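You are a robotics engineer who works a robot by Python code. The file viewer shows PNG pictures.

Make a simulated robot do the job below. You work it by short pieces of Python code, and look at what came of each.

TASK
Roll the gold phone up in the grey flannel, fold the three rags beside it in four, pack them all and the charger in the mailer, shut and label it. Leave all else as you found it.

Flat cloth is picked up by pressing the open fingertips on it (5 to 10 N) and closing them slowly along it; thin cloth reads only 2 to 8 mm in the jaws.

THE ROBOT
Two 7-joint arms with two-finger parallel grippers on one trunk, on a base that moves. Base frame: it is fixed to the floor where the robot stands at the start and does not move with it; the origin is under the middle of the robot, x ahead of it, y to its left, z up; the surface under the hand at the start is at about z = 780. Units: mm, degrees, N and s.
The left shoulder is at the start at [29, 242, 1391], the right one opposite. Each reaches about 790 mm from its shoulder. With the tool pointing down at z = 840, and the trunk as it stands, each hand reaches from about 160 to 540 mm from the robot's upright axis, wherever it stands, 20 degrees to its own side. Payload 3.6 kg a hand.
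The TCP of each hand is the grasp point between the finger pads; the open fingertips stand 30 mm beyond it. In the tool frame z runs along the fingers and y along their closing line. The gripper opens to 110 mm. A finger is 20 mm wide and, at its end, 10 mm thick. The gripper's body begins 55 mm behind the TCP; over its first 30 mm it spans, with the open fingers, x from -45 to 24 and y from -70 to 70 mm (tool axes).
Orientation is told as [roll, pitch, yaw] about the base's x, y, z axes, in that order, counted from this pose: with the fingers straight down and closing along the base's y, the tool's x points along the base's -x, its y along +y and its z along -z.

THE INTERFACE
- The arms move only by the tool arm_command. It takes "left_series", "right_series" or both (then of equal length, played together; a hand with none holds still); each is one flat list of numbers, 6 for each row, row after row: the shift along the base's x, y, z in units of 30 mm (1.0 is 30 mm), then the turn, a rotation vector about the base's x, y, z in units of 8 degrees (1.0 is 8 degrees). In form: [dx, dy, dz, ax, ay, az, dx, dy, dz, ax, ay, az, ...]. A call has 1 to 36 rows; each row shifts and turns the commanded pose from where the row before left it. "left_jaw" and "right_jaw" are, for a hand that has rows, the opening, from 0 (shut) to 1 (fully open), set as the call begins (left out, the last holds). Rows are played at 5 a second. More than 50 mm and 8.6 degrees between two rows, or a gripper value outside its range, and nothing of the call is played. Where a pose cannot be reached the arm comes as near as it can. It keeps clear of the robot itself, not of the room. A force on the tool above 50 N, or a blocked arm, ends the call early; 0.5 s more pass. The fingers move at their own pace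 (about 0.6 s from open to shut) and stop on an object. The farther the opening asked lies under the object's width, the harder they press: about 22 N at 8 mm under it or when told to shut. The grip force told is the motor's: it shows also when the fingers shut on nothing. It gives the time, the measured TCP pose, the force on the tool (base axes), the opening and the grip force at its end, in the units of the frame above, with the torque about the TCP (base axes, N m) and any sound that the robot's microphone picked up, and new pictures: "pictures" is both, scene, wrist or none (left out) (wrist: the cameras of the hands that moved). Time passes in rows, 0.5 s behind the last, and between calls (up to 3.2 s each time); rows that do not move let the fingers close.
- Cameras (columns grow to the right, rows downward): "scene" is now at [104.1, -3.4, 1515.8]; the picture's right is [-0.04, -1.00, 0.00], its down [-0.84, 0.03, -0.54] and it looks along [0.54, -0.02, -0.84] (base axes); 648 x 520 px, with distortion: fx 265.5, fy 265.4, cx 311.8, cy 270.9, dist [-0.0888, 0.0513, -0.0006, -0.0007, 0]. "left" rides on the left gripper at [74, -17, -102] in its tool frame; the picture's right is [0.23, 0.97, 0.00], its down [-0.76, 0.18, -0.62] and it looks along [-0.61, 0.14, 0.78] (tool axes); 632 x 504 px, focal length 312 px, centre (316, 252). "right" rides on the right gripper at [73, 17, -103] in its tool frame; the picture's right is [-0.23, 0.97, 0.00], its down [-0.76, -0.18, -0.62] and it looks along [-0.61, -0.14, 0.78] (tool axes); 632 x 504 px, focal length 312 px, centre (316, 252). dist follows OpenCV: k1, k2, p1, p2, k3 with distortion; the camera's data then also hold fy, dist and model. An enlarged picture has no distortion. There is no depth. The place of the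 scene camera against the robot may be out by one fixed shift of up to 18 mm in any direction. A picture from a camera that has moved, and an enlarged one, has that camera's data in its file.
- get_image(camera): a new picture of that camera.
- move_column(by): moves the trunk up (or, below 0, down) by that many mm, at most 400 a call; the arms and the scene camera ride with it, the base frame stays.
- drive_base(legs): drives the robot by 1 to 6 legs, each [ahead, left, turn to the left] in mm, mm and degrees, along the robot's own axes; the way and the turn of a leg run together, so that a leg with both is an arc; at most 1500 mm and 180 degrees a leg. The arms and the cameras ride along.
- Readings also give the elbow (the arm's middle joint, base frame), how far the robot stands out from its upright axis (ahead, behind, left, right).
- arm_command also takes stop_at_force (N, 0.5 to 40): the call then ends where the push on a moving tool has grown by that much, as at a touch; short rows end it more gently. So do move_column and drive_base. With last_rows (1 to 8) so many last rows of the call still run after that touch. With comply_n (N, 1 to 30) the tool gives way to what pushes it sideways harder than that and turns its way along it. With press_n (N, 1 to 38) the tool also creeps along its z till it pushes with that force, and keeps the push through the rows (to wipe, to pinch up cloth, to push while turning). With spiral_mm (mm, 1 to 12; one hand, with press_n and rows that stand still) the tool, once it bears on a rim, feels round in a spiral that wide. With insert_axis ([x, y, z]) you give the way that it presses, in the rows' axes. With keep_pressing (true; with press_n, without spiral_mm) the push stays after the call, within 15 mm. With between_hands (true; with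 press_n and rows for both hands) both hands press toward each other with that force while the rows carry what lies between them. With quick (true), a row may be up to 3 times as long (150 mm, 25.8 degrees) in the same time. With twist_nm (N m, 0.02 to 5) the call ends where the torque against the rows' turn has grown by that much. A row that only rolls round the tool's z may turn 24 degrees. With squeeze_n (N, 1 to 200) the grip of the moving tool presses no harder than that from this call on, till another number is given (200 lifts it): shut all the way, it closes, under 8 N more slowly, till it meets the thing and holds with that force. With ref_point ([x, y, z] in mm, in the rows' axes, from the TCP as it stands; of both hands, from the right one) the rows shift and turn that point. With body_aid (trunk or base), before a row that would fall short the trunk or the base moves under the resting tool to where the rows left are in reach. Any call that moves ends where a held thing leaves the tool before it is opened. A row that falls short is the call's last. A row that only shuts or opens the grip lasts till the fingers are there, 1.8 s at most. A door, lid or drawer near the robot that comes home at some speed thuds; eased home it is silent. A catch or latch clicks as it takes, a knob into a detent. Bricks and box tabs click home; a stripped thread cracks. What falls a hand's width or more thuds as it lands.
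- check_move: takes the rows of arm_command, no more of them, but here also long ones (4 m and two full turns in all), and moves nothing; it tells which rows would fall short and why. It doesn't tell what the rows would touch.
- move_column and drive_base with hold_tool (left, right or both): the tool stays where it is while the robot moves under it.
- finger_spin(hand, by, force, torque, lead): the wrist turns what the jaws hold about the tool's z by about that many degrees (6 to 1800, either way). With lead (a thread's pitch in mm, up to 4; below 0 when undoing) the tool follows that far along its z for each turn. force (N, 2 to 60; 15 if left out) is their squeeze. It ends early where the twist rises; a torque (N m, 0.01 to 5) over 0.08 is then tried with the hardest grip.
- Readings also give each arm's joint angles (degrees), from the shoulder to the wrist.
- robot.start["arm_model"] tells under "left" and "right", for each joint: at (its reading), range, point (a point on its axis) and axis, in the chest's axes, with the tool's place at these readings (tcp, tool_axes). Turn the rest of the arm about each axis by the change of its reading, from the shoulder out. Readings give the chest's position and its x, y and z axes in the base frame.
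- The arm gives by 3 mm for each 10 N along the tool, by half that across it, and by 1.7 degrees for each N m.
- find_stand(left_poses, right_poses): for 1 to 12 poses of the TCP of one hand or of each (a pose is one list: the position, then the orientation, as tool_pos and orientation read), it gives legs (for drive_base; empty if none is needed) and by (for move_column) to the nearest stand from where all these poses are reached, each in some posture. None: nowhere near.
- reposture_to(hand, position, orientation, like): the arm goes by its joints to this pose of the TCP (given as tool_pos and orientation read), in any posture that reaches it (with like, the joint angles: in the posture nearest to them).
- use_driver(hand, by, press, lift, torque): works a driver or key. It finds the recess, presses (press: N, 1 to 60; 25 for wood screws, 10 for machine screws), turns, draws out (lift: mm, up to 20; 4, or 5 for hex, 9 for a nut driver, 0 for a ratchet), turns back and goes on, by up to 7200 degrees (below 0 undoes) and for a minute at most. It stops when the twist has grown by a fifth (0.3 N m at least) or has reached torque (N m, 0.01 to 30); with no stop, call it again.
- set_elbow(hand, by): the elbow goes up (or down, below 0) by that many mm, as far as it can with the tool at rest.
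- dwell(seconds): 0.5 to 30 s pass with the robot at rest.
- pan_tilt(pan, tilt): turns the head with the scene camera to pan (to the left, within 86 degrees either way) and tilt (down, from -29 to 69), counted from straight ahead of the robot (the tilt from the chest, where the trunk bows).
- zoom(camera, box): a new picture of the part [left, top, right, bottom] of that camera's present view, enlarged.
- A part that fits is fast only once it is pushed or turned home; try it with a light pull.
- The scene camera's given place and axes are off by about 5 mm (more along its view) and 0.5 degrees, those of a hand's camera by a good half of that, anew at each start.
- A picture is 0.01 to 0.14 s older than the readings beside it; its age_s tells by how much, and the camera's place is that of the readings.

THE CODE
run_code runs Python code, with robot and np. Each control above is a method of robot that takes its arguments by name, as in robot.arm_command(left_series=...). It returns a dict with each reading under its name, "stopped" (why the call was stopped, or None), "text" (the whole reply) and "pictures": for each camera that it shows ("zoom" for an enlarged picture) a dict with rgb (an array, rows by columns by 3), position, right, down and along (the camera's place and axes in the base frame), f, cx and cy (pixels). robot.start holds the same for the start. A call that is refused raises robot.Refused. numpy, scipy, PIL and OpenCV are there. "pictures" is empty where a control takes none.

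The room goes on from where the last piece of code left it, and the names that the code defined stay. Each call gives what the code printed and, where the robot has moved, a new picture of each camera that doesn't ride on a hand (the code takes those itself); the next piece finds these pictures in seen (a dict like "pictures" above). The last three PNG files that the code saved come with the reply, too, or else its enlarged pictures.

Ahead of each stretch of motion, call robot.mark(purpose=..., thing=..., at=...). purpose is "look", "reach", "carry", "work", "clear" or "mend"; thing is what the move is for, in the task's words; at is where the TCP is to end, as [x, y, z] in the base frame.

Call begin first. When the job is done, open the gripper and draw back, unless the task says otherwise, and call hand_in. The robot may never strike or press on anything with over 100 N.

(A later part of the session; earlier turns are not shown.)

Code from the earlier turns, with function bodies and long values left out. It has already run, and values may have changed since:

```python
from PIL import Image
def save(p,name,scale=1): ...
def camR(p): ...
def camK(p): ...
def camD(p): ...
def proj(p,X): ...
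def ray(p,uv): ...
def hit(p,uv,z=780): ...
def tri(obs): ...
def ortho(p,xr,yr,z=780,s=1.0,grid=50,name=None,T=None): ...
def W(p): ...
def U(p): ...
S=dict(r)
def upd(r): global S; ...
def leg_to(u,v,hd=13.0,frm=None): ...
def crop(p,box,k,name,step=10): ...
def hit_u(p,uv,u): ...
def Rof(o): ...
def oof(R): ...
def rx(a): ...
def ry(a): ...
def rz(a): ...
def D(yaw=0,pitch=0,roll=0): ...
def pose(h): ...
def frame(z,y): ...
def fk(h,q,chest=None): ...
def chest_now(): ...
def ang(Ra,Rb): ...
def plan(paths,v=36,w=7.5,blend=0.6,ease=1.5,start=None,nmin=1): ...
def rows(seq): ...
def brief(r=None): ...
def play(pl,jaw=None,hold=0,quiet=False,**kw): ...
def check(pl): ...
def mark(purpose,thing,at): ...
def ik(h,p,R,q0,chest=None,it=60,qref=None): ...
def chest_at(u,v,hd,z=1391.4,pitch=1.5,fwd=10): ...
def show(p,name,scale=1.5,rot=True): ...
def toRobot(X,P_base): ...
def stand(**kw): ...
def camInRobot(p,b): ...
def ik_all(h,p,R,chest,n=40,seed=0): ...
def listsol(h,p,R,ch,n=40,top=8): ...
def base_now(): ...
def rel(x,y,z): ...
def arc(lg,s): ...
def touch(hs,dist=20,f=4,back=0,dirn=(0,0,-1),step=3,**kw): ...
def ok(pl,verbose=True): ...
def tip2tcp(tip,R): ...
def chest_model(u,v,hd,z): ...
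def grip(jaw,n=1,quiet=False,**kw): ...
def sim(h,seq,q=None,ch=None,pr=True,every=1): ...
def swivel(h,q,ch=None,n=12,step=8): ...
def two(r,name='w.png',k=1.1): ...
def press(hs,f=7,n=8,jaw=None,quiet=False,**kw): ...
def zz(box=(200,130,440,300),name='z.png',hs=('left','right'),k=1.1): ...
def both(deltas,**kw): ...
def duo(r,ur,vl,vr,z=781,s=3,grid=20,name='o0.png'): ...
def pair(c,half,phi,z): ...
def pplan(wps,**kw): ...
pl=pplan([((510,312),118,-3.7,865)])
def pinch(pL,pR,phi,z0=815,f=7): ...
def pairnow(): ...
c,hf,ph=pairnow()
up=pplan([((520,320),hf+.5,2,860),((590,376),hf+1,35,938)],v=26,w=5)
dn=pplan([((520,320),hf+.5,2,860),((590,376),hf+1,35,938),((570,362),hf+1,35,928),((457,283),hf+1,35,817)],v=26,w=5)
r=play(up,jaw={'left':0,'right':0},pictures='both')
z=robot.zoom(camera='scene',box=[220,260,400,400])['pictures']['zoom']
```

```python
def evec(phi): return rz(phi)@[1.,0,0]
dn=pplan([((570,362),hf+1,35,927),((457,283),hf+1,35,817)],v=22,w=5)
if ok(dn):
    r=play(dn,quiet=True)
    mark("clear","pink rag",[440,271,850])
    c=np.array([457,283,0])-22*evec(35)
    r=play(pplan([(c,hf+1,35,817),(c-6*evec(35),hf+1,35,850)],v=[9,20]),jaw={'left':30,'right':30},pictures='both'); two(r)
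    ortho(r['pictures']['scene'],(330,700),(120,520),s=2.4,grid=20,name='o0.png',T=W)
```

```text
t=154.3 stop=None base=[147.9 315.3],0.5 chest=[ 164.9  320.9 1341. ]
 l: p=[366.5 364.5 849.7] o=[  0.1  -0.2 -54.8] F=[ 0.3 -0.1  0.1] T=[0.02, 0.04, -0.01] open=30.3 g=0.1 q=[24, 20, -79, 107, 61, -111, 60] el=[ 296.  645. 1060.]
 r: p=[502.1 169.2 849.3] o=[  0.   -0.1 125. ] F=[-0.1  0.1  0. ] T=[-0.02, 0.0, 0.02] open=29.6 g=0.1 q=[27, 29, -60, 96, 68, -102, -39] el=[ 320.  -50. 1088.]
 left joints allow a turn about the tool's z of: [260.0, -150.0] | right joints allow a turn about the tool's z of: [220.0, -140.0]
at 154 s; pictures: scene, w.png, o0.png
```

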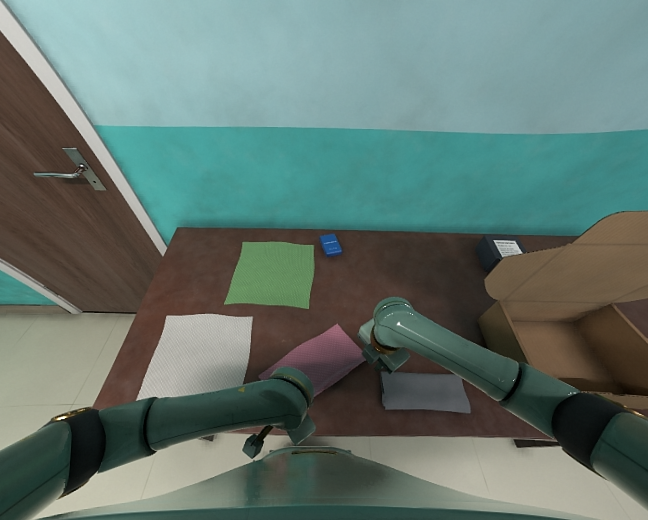

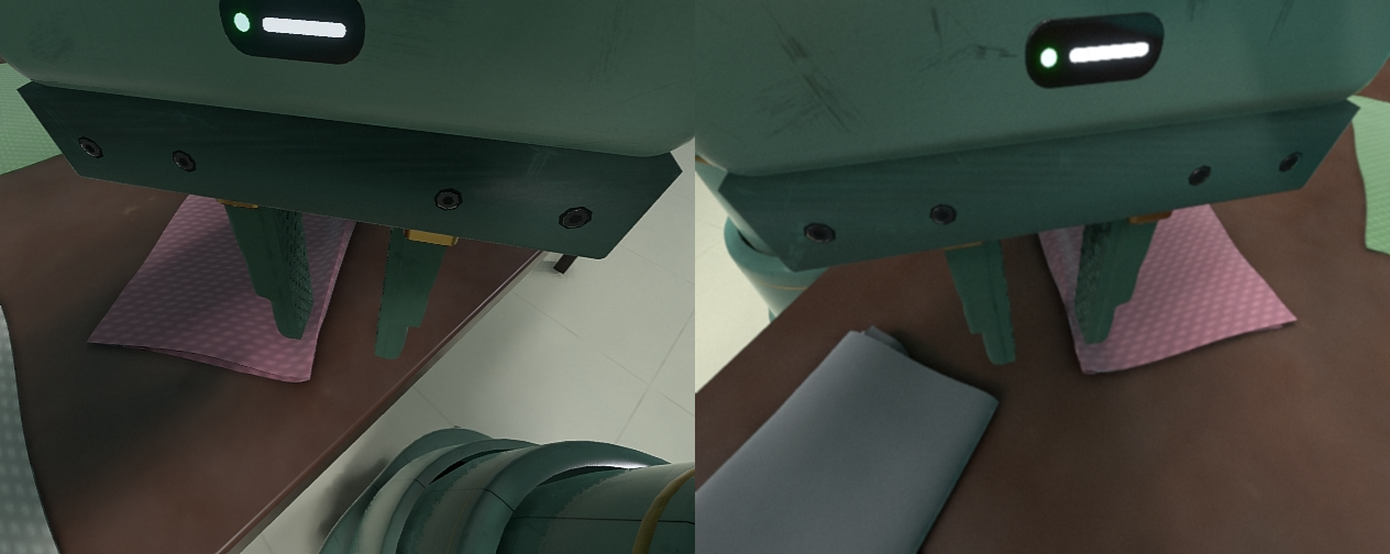

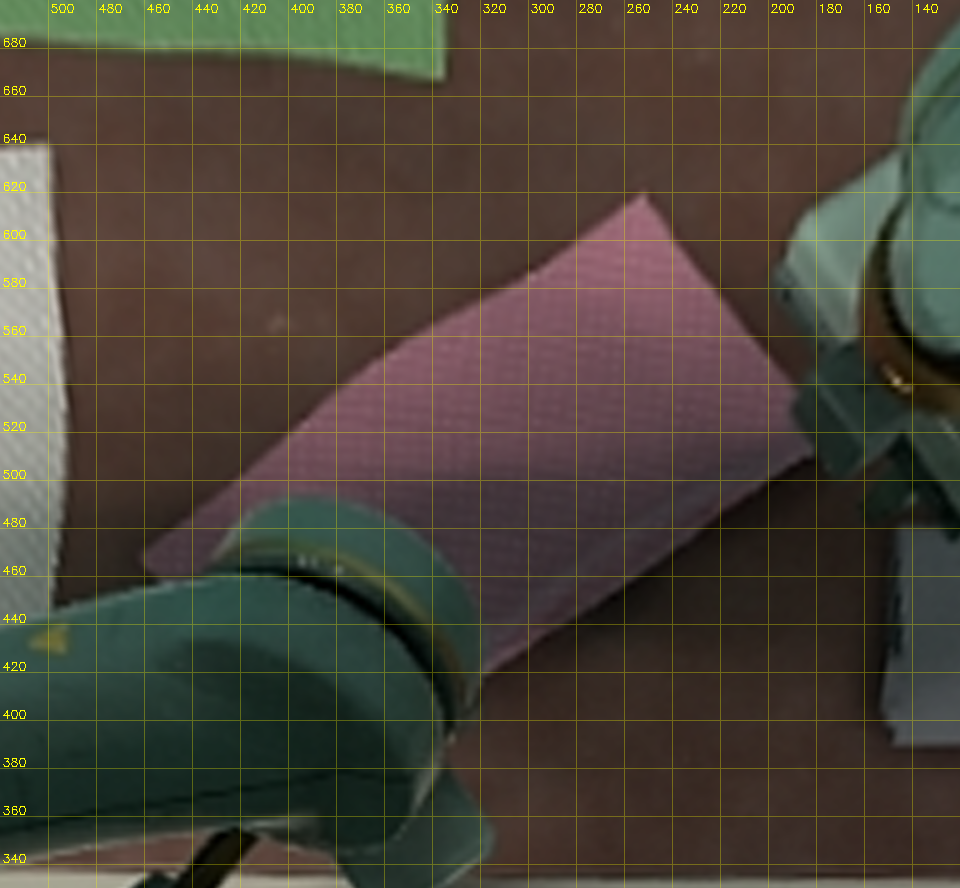

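```python
mark("reach","pink rag",[500,322,812])
for hh in (52,55,58,62):
    print(hh,check(pplan([((470,295),95,-10,865),((500,322),hh,-55,862),((500,322),hh,-55,812)])))
```

```text
52 every row is in reach
55 every row is in reach
58 every row is in reach
62 every row is in reach
at 154 s; pictures: scene
```

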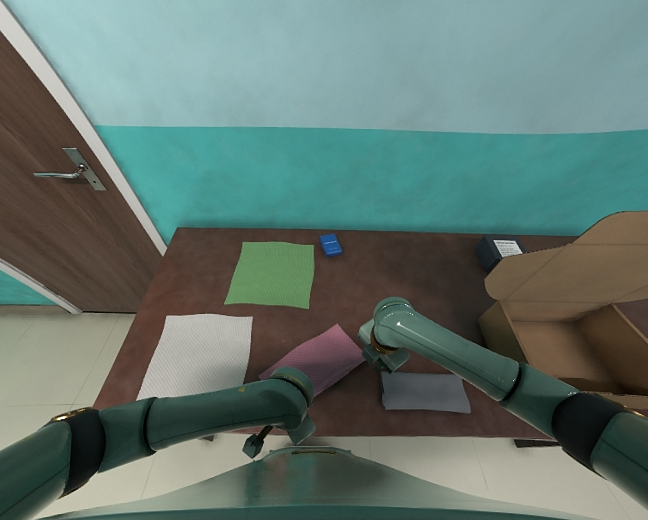

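```python
pl=pplan([((470,295),95,-10,868),((500,322),60,-55,865)])
r=play(pl,jaw={'left':44,'right':44},pictures='both')
def duo2(r,c,phi,ext=170,dep=(-10,130),z=782,s=3,grid=20,name='o0.png'):
    "maps in the pair's own axes: first coordinate along the closing line, second toward the left hand"
    T=lambda X: W((X-[0,0,0])@rz(phi).T+[c[0],c[1],0])
    a=ortho(r['pictures']['left'],(-ext,ext),dep,z=z,s=s,grid=grid,T=T); b_=ortho(r['pictures']['right'],(-ext,ext),(-dep[1],-dep[0]),z=z,s=s,grid=grid,T=T)
    Image.fromarray(np.hstack([a,b_])).save(name)
duo2(r,(500,322),-55,ext=150)
z=robot.zoom(camera='scene',box=[220,260,400,420])['pictures']['zoom']; save(z,'z0.png',1.2)
```

```text
t=157.7 stop=None base=[147.9 315.3],0.5 chest=[ 164.9  321.  1340.8]
 l: p=[548.9 356.3 864.8] o=[   0.1    0.2 -144.9] F=[0.2 0.1 0.1] T=[-0.01, 0.03, 0.0] open=44.4 g=0.0 q=[48, 12, -80, 76, 76, -95, -52] el=[ 408.  600. 1126.]
 r: p=[451.  287.8 865.3] o=[ 0.2  0.1 34.8] F=[ 0.  -0.4 -0.4] T=[0.06, 0.02, 0.01] open=43.7 g=0.1 q=[14, 7, -50, 97, 56, -123, 60] el=[ 266.   66. 1038.]
 left joints allow a turn about the tool's z of: [120.0, -240.0] | right joints allow a turn about the tool's z of: [50.0, -250.0]
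at 158 s; pictures: scene, o0.png, z0.png
```

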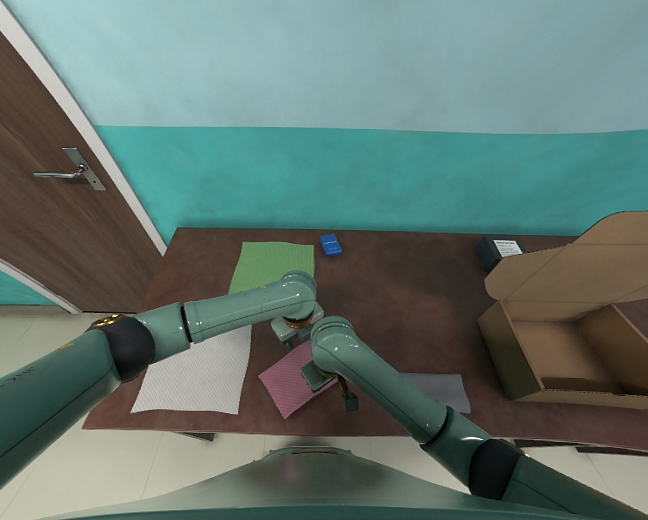

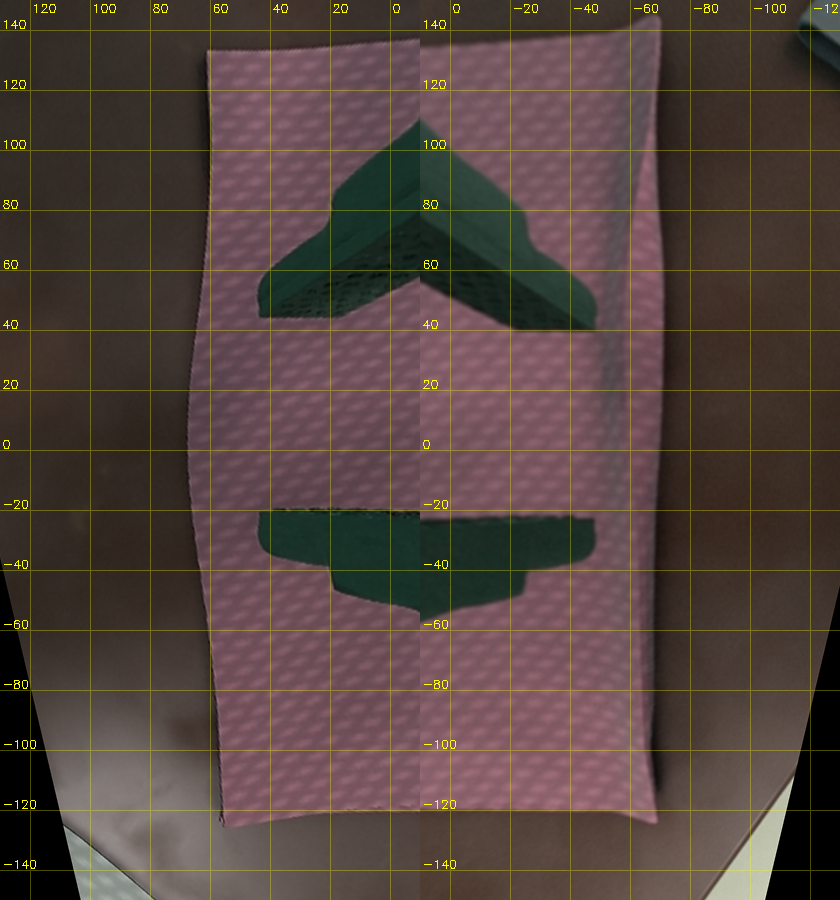

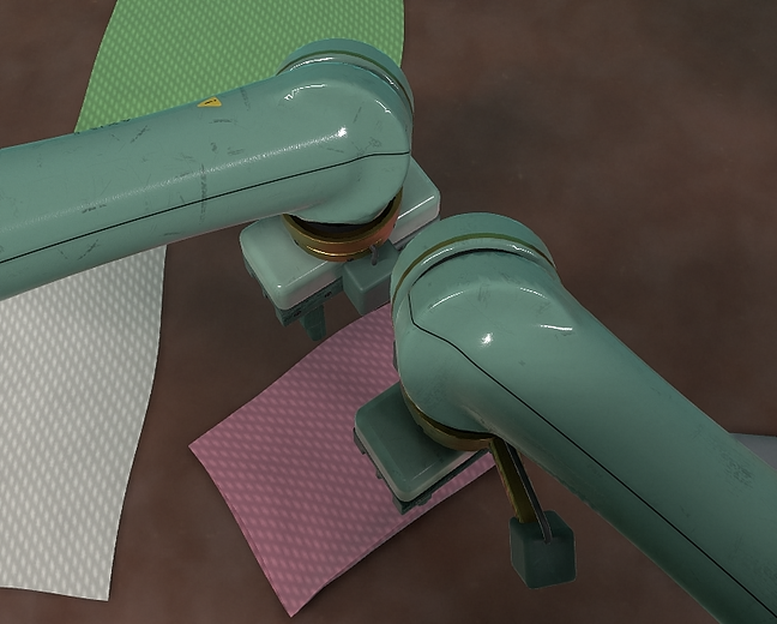

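```python
def inpair(c,phi,a,b): return (np.array([c[0],c[1],0])+rz(phi)@[a,b,0])[:2]
pL=inpair((500,322),-55,1,51); pR=inpair((500,322),-55,7,-59)
r=pinch(pL,pR,-53,z0=816,f=9); zz((170,70,470,310),'z0.png')
mark("work","pink rag, second fold",[450,260,817])
r=play(both([[0,0,32]],v=14),jaw={'left':0,'right':0},pictures='wrist'); zz((150,40,490,310),'z1.png')
```

```text
t=165.4 stop=None base=[147.9 315.3],0.5 chest=[ 163.8  321.2 1340.9]
 l: p=[542.4 350.  810.9] o=[  -0.1    0.1 -143.1] F=[-0.4 -0.   8.4] T=[-0.01, 0.13, 0.0] open=5.5 g=3.8 q=[44, 7, -81, 64, 70, -86, -57] el=[ 394.  573. 1109.]
 r: p=[456.1 283.6 811.8] o=[ 0.  -0.1 37. ] F=[-1.  -0.1  8.6] T=[0.01, 0.08, 0.0] open=6.7 g=18.8 q=[16, 8, -54, 86, 49, -106, 49] el=[ 276.   61. 1040.]
 left_mean force: [-0.56, -0.11, 8.41] | right_mean force: [-0.99, -0.34, 8.55] | left joints allow a turn about the tool's z of: [110.0, -250.0] | right joints allow a turn about the tool's z of: [70.0, -240.0]
t=166.7 stop=None base=[147.9 315.3],0.5 chest=[ 164.7  321.1 1340.8]
 l: p=[542.1 350.5 839.3] o=[  -0.3    0.  -143. ] F=[-0.  -0.5  0.2] T=[0.03, 0.07, 0.01] open=3.7 g=22.1 q=[46, 9, -81, 72, 73, -92, -52] el=[ 400.  586. 1116.]
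 r: p=[455.4 282.2 839.9] o=[-0.   0.1 37. ] F=[ 0.6  0.2 -0.4] T=[0.02, 0.01, 0.01] open=2.2 g=8.7 q=[15, 8, -52, 92, 53, -115, 53] el=[ 271.   59. 1039.]
 left joints allow a turn about the tool's z of: [120.0, -240.0] | right joints allow a turn about the tool's z of: [60.0, -250.0]
at 167 s; pictures: scene, z0.png, z1.png
```

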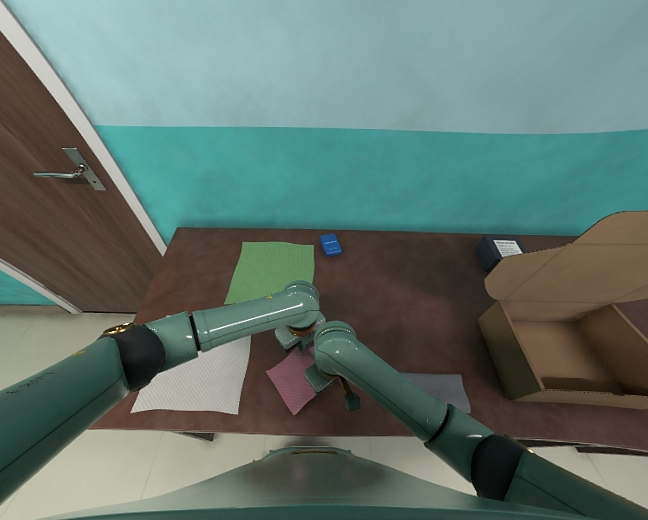

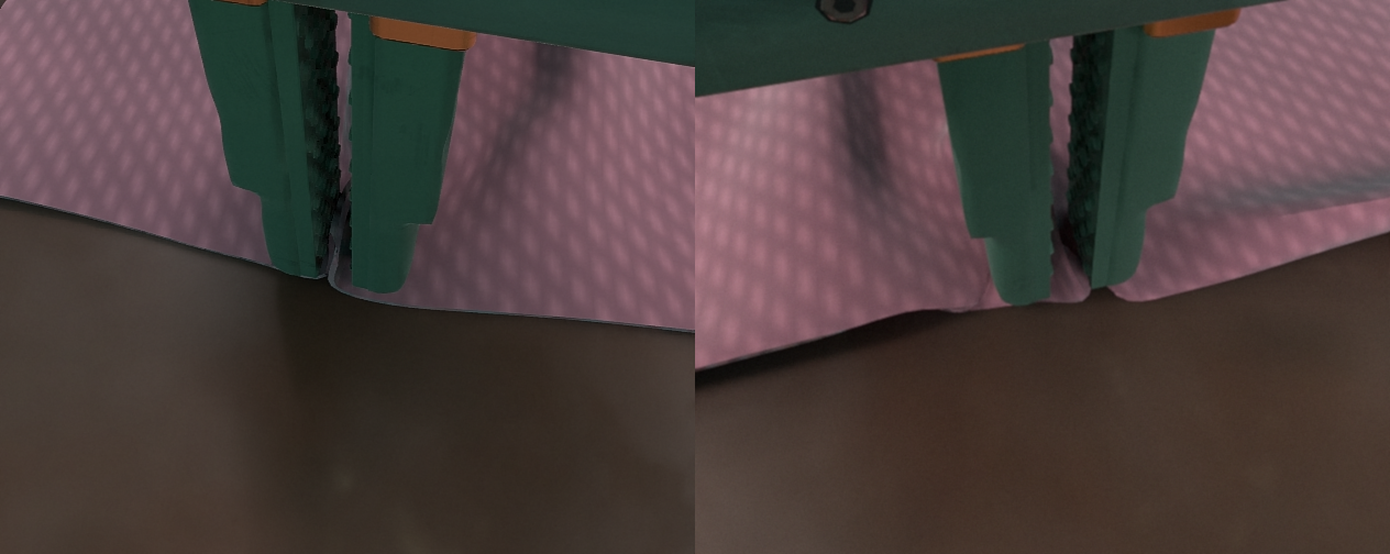

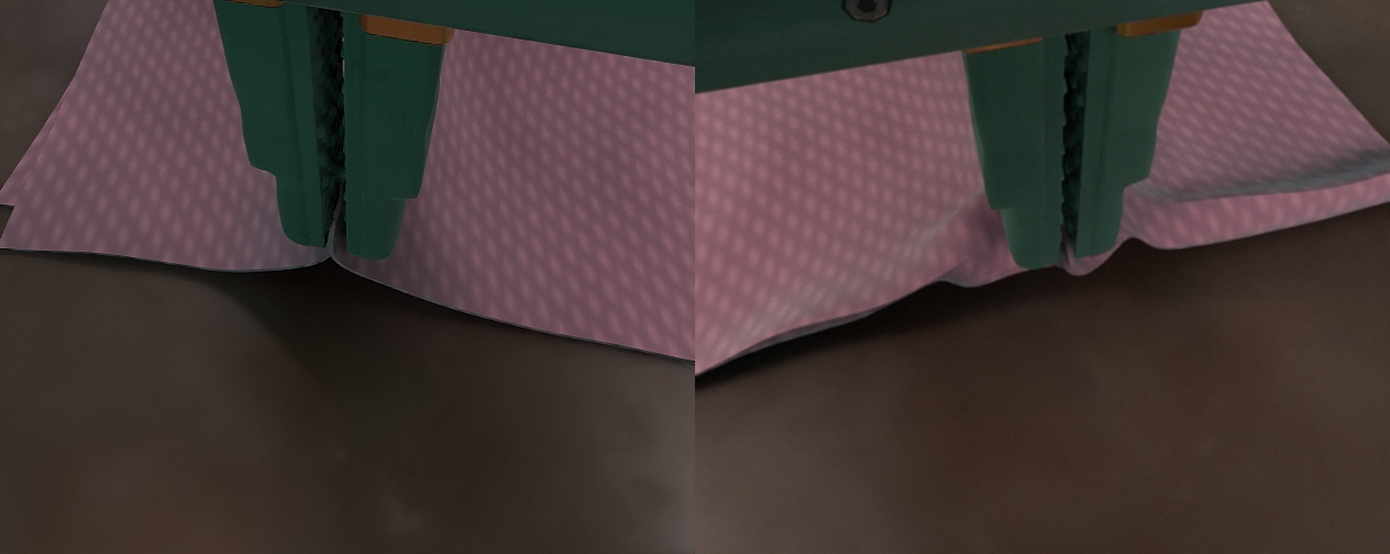

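```python
z=robot.zoom(camera='scene',box=[255,335,345,425])['pictures']['zoom']; save(z,'z0.png',1.4)
rr={'pictures':{h:robot.get_image(camera=h)['pictures'][h] for h in('left','right')}}
two(rr,k=1.25)
z=robot.zoom(camera='left',box=[270,140,380,228])['pictures']['zoom']; a=np.clip(z['rgb'].astype(float)*2,0,255); show({'rgb':a},'z1.png',1.3)
```

```text
at 167 s; pictures: z0.png, w.png, z1.png
```

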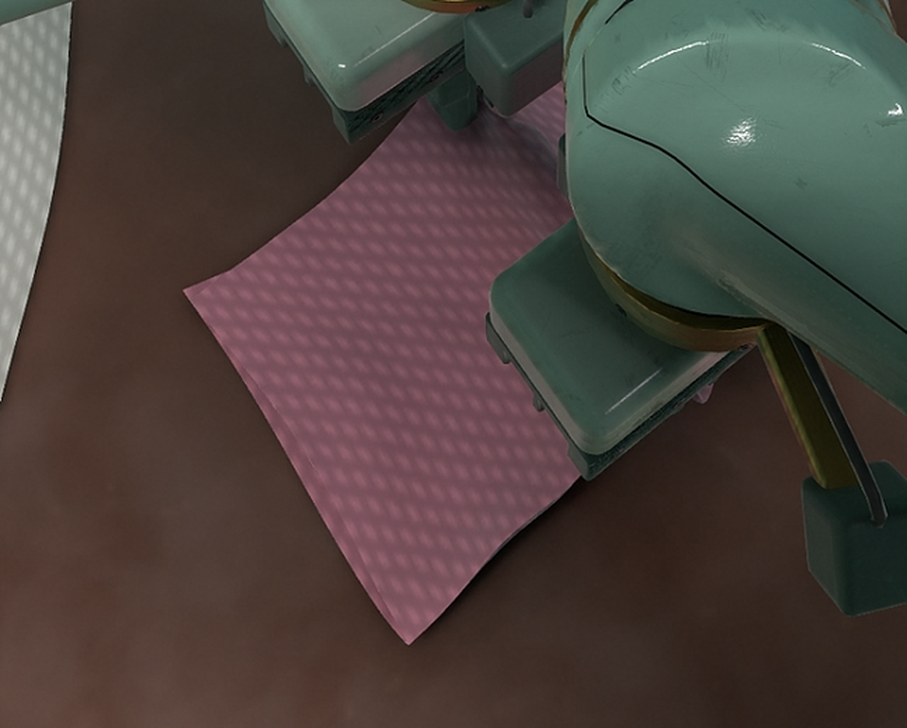

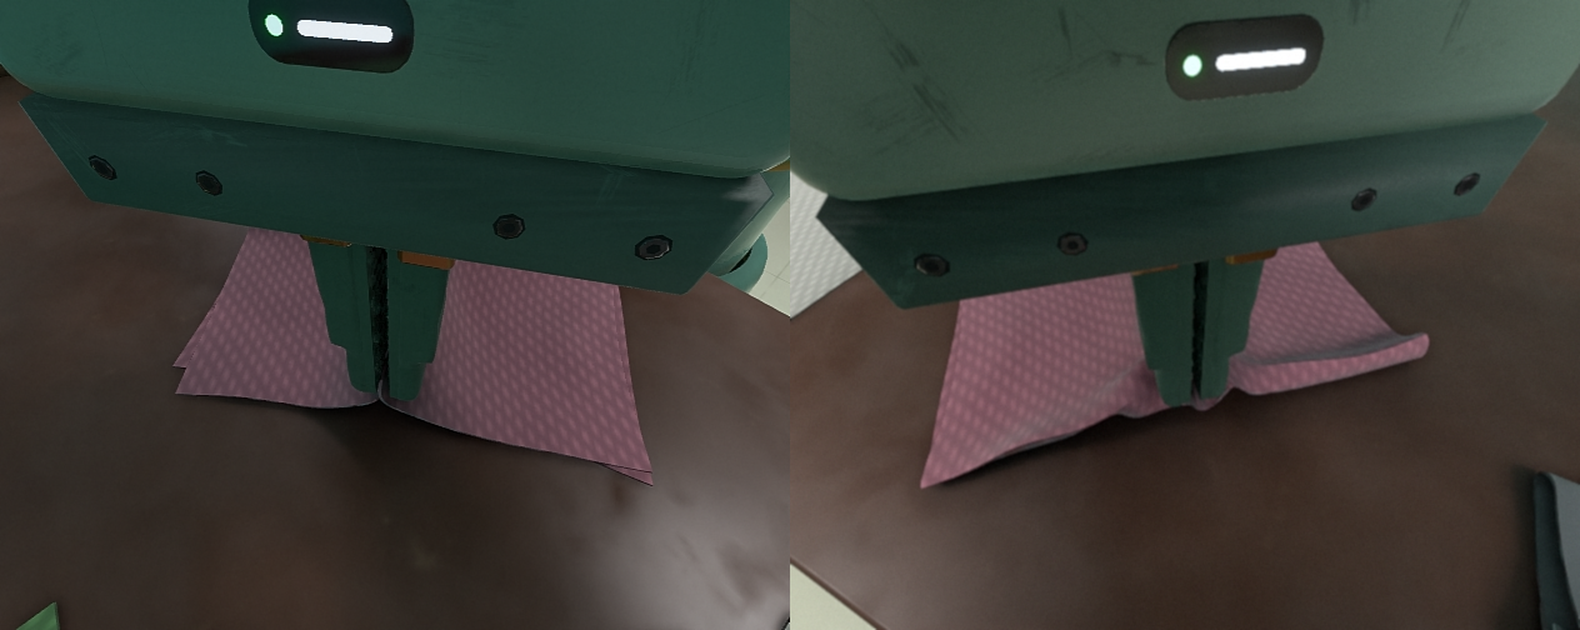

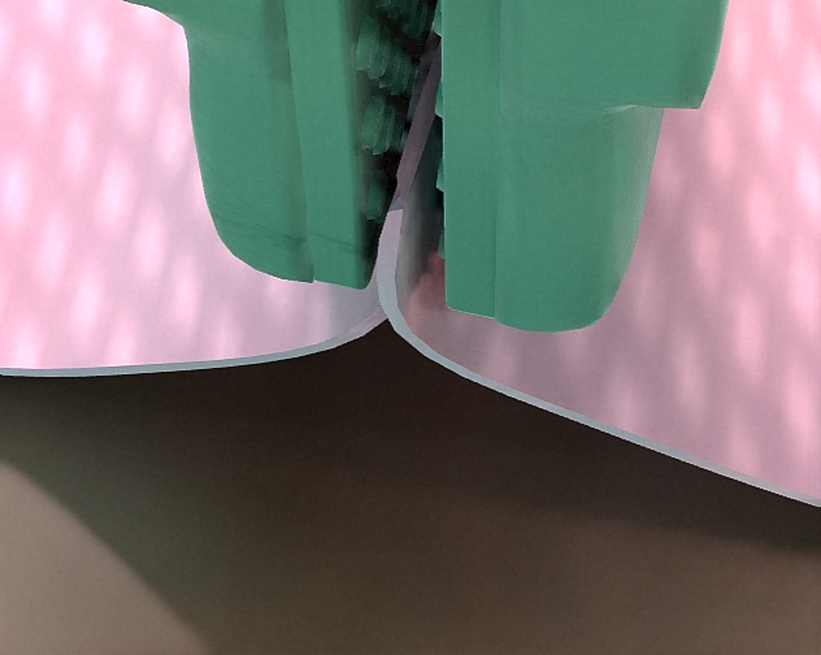

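```python
c,hf,ph=pairnow(); print(c,hf,ph)
def pplan2(wps,**kw):
    "pair path that keeps each hand's own turn against the pair"
    c,hf,ph=pairnow(); RLn,RRn=pose('left')[1],pose('right')[1]; L=[];R=[]; last=(c,ph)
    for cc,h,p,z in wps:
        n=max(1,int(np.ceil(abs(p-last[1])/10))); tgt=np.array([cc[0],cc[1],z],float)
        for k in range(1,n+1):
            ck=last[0]+(tgt-last[0])*k/n; pk=last[1]+(p-last[1])*k/n; d=rz(pk)@[0,h,0]
            L.append((ck+d,D(pk-90))); R.append((ck-d,D(pk+90)))
        last=(tgt,p)
    return plan({'left':L,'right':R},**kw)
up=pplan2([((508,308),hf+.5,-42,895),((560,272),hf+.5,0,938)],v=26,w=6)
if ok(up):
    r=play(up,jaw={'left':0,'right':0},pictures='both'); zz((150,0,490,270),'z1.png')
    z=robot.zoom(camera='scene',box=[270,280,390,380])['pictures']['zoom']; save(z,'z0.png',1.2)
```

```text
[498.7 316.4 839.6] 55.23099220546382 -51.78941816622243
t=169.6 stop=None base=[147.9 315.3],0.5 chest=[ 164.8  320.9 1340.8]
 l: p=[560.4 327.3 937.6] o=[  0.2   0.  -90. ] F=[ 0.4 -0.2  0. ] T=[0.01, 0.07, -0.04] open=3.3 g=21.8 q=[52, 9, -75, 82, 85, -110, 12] el=[ 426.  584. 1145.]
 r: p=[560.3 216.2 937.9] o=[-0.2 -0.1 90.1] F=[ 0.1  0.1 -0.3] T=[0.01, 0.03, 0.0] open=2.2 g=8.9 q=[33, 16, -47, 95, 80, -129, 5] el=[ 357.   13. 1086.]
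 left joints allow a turn about the tool's z of: [180.0, -160.0] | right joints allow a turn about the tool's z of: [180.0, -180.0]
at 170 s; pictures: scene, z1.png, z0.png
```

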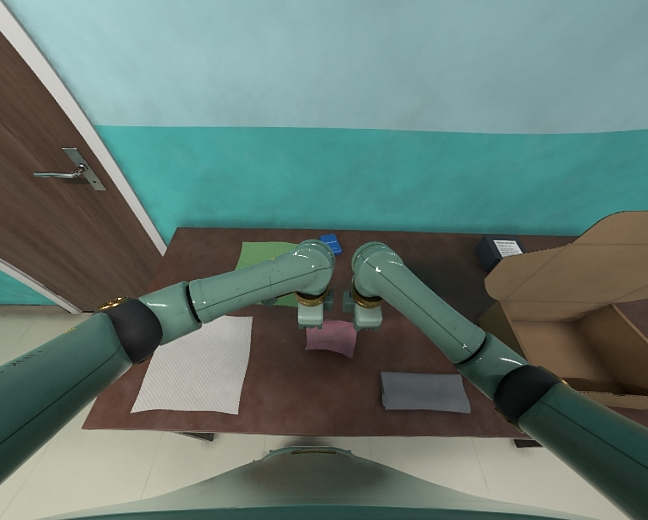

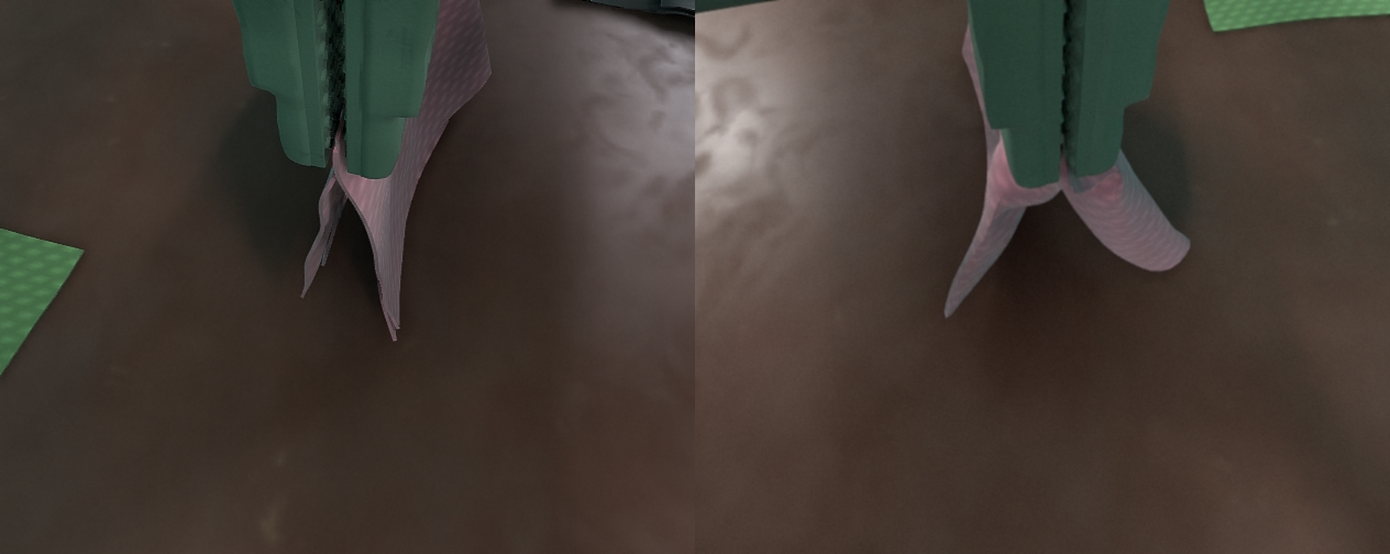

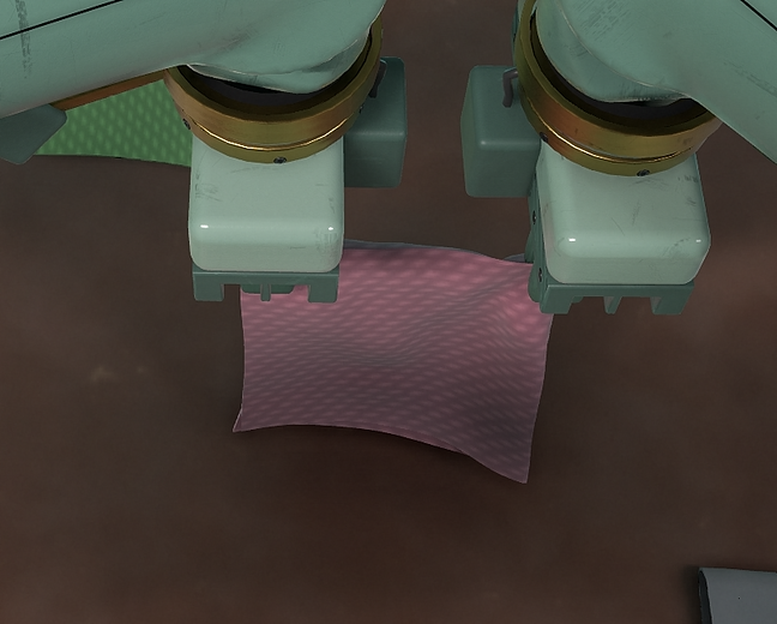

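```python
def lay(c0,phi,hf,ztop=938,run=170,zend=819,sgn=-1):
    e=sgn*evec(phi)[:2]; c0=np.array(c0[:2],float)
    return pplan2([(c0+e*14,hf,phi,ztop-19),(c0+e*60,hf,phi,ztop-36),(c0+e*(run-72),hf,phi,zend+62),(c0+e*run,hf,phi,zend)],v=20,blend=0.4)
def letgo(sgn=-1,op=32,sweep=22,up=45,pictures='both'):
    c,hf,ph=pairnow(); e=sgn*evec(ph)
    return play(both([e*sweep,e*(sweep+4)+[0,0,up]],v=[9,22]),jaw={'left':op,'right':op},pictures=pictures)
c,hf,ph=pairnow()
dn=lay(c,0,hf,run=170)
if ok(dn):
    r=play(dn,pictures='wrist'); zz((100,60,530,310),'z1.png')
    mark("clear","pink rag",[364,272,864])
    r=letgo(); two(r)
```

```text
t=173.0 stop=None base=[147.9 315.3],0.5 chest=[ 164.5  320.9 1341. ]
 l: p=[389.9 326.8 820. ] o=[ -0.1  -0.3 -90.2] F=[ 0.9 -0.6  3. ] T=[-0.04, 0.04, -0.02] open=3.7 g=21.9 q=[33, 13, -88, 93, 62, -98, 23] el=[ 341.  606. 1074.]
 r: p=[390.2 216.1 819.5] o=[-0.3 -0.1 90.2] F=[0.6 0.1 1.3] T=[0.01, -0.02, 0.02] open=2.2 g=9.0 q=[9, 24, -58, 105, 51, -106, 3] el=[ 235.  -27. 1049.]
 left joints allow a turn about the tool's z of: [210.0, -180.0] | right joints allow a turn about the tool's z of: [130.0, -220.0]
t=174.6 stop=None base=[147.9 315.3],0.5 chest=[ 164.5  321.1 1340.9]
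 l: p=[363.6 327.8 864.1] o=[  0.    0.  -90.1] F=[ 0.3 -0.1  0.1] T=[-0.0, 0.04, -0.01] open=31.4 g=0.0 q=[33, 15, -88, 105, 67, -111, 34] el=[ 340.  615. 1075.]
 r: p=[364.1 215.5 864.2] o=[ 0.2 -0.1 90.2] F=[ 0.2 -0.  -0.5] T=[0.02, 0.03, 0.02] open=32.2 g=0.1 q=[6, 26, -57, 117, 57, -119, 12] el=[ 220.  -35. 1051.]
 left joints allow a turn about the tool's z of: [220.0, -170.0] | right joints allow a turn about the tool's z of: [120.0, -230.0]
at 175 s; pictures: scene, z1.png, w.png
```

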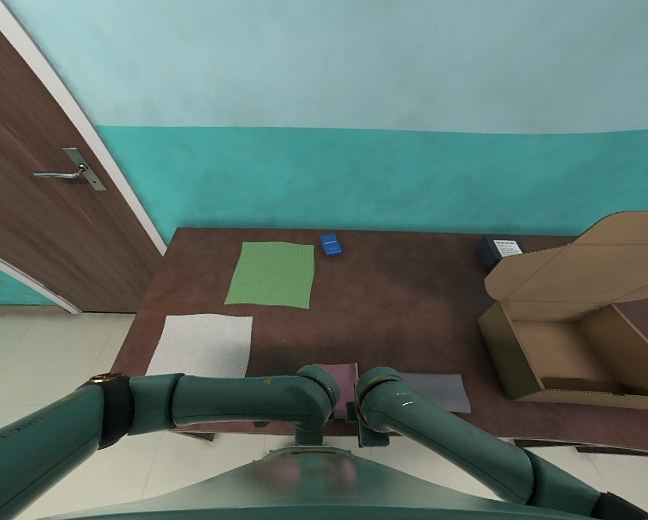

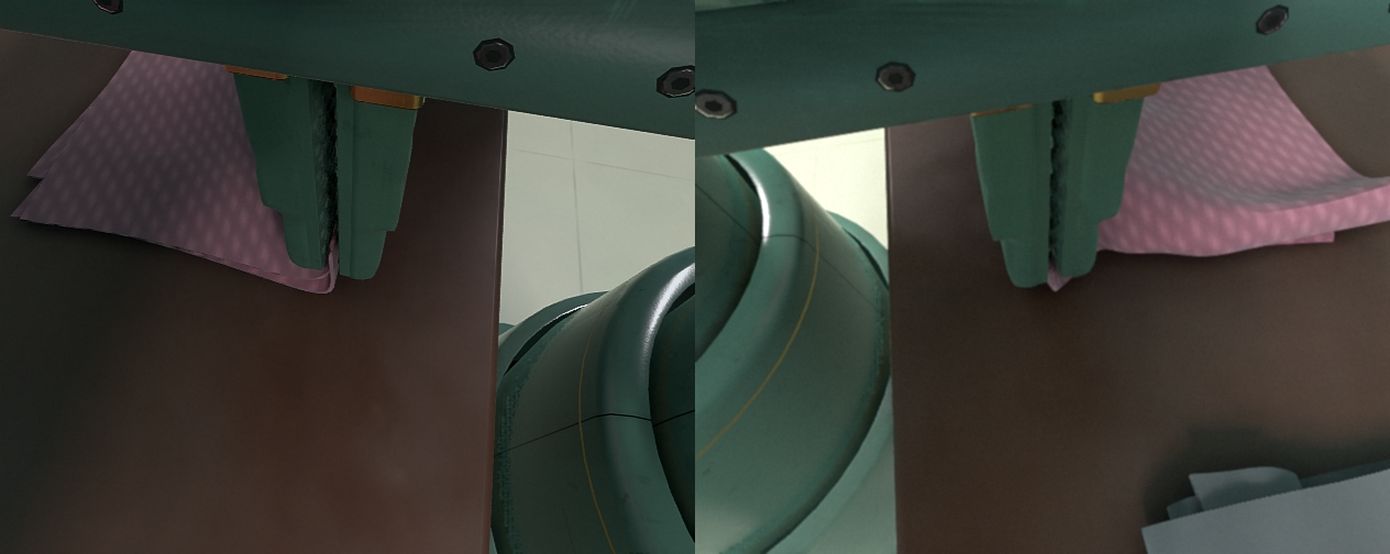

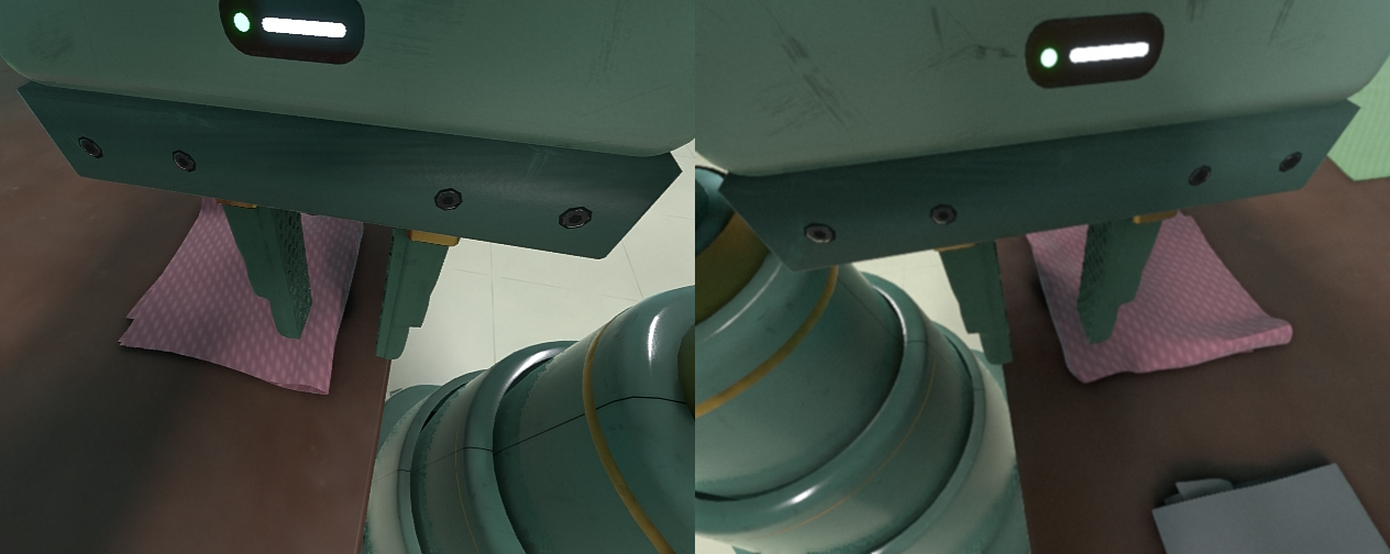

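```python
mark("reach","white rag",[515,627,812])
r=upd(robot.drive_base(legs=[leg_to(140,590,13)])); brief(r)
pl=pplan([((515,626),118,0,865)])
if ok(pl):
    r=play(pl,jaw={'left':36,'right':36},pictures='both')
    duo2(r,(515,626),0,ext=150,dep=(30,170))
    z=robot.zoom(camera='scene',box=[380,340,520,450])['pictures']['zoom']; save(z,'z0.png',1.2)
```

```text
t=177.0 stop=None base=[141.1 601. ],0.0 chest=[ 157.8  602.1 1340.7]
 l: p=[357.  607.  863.7] o=[  0.    0.1 -90.8] F=[ 0.1 -0.   0.3] T=[-0.01, 0.02, 0.0] open=31.4 g=0.1 q=[33, 15, -88, 105, 67, -111, 34] el=[ 337.  895. 1075.]
 r: p=[356.4 494.9 863.9] o=[ 0.2 -0.1 89.5] F=[-0.  -0.2  0. ] T=[0.02, 0.03, 0.01] open=32.2 g=0.2 q=[6, 26, -57, 117, 57, -119, 12] el=[ 209.  246. 1050.]
t=179.1 stop=None base=[141.  600.7],0.0 chest=[ 157.8  603.1 1341.1]
 l: p=[515.1 744.  865.7] o=[ -0.2   0.1 -90.3] F=[ 0.  -0.4  0.4] T=[0.04, 0.01, 0.01] open=35.5 g=0.0 q=[43, 31, -77, 94, 76, -95, 0] el=[ 366.  981. 1130.]
 r: p=[514.7 509.1 865.8] o=[ 0.  -0.1 90. ] F=[ 0.2  0.1 -0.1] T=[-0.0, 0.03, 0.01] open=36.3 g=0.1 q=[26, 15, -51, 90, 65, -114, -4] el=[ 314.  300. 1065.]
 left joints allow a turn about the tool's z of: [170.0, -200.0] | right joints allow a turn about the tool's z of: [130.0, -180.0]
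at 179 s; pictures: scene, o0.png, z0.png
```

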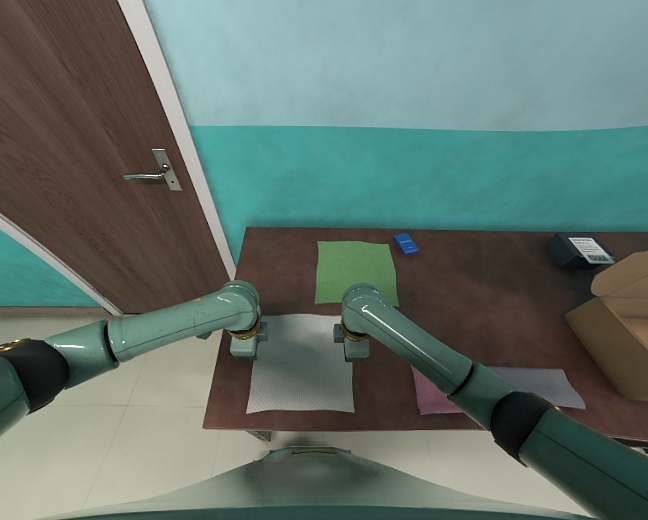

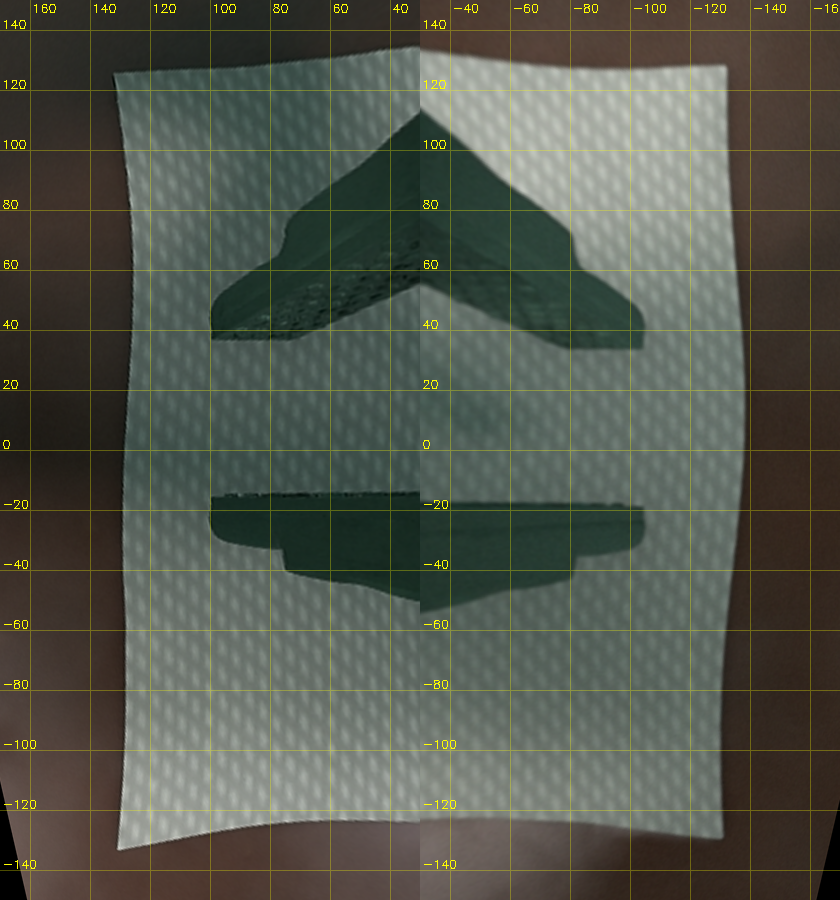

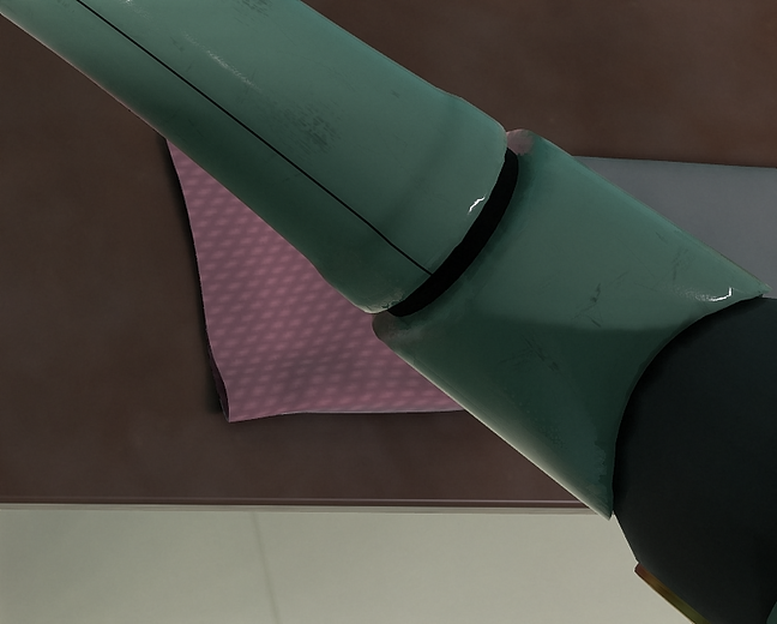

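```python
r=pinch((510,740.5),(514.5,502.5),1); zz((170,70,470,310),'z0.png')
if r and 1.5<S['left_opening']<10 and 1.5<S['right_opening']<10:
    c,hf,ph=pairnow(); mark("work","white rag, first fold",[457,568,817])
    up=pplan2([((522,630),hf+.5,5,860),((590,661),hf+1,35,938)],v=26,w=5)
    if ok(up):
        r=play(up,jaw={'left':0,'right':0},pictures='both'); two(r)
```

```text
t=182.9 stop=None base=[141.  600.7],0.0 chest=[ 156.9  603.2 1340.9]
 l: p=[510.  740.3 809.7] o=[  0.3  -0.3 -88.4] F=[0.8 0.2 6.5] T=[0.04, 0.08, 0.0] open=2.6 g=20.7 q=[39, 27, -78, 84, 68, -85, -5] el=[ 354.  961. 1109.]
 r: p=[514.9 502.3 811.6] o=[-0.2 -0.2 90.8] F=[-0.1  0.7  7.8] T=[0.0, 0.02, 0.01] open=2.6 g=20.3 q=[25, 14, -54, 80, 57, -100, -14] el=[ 311.  305. 1062.]
 left_mean force: [0.63, 0.31, 6.17] | right_mean force: [-0.19, 0.75, 7.31] | left joints allow a turn about the tool's z of: [170.0, -210.0] | right joints allow a turn about the tool's z of: [130.0, -170.0]
t=185.5 stop=None base=[141.  600.7],0.0 chest=[ 157.8  603.2 1340.9]
 l: p=[521.8 759.2 935.2] o=[ -0.1   0.  -55.4] F=[ 0.5 -0.5  0.1] T=[0.01, 0.03, -0.03] open=2.6 g=20.6 q=[47, 36, -73, 104, 86, -106, 42] el=[ 373. 1006. 1156.]
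 r: p=[658.8 562.2 935.9] o=[  0.    0.2 125.1] F=[-0.3  0.4 -0.3] T=[0.01, 0.01, 0.0] open=2.6 g=20.1 q=[52, -1, -53, 52, 71, -108, -50] el=[ 426.  391. 1153.]
 left joints allow a turn about the tool's z of: [210.0, -130.0] | right joints allow a turn about the tool's z of: [230.0, -120.0]
at 185 s; pictures: scene, z0.png, w.png
```

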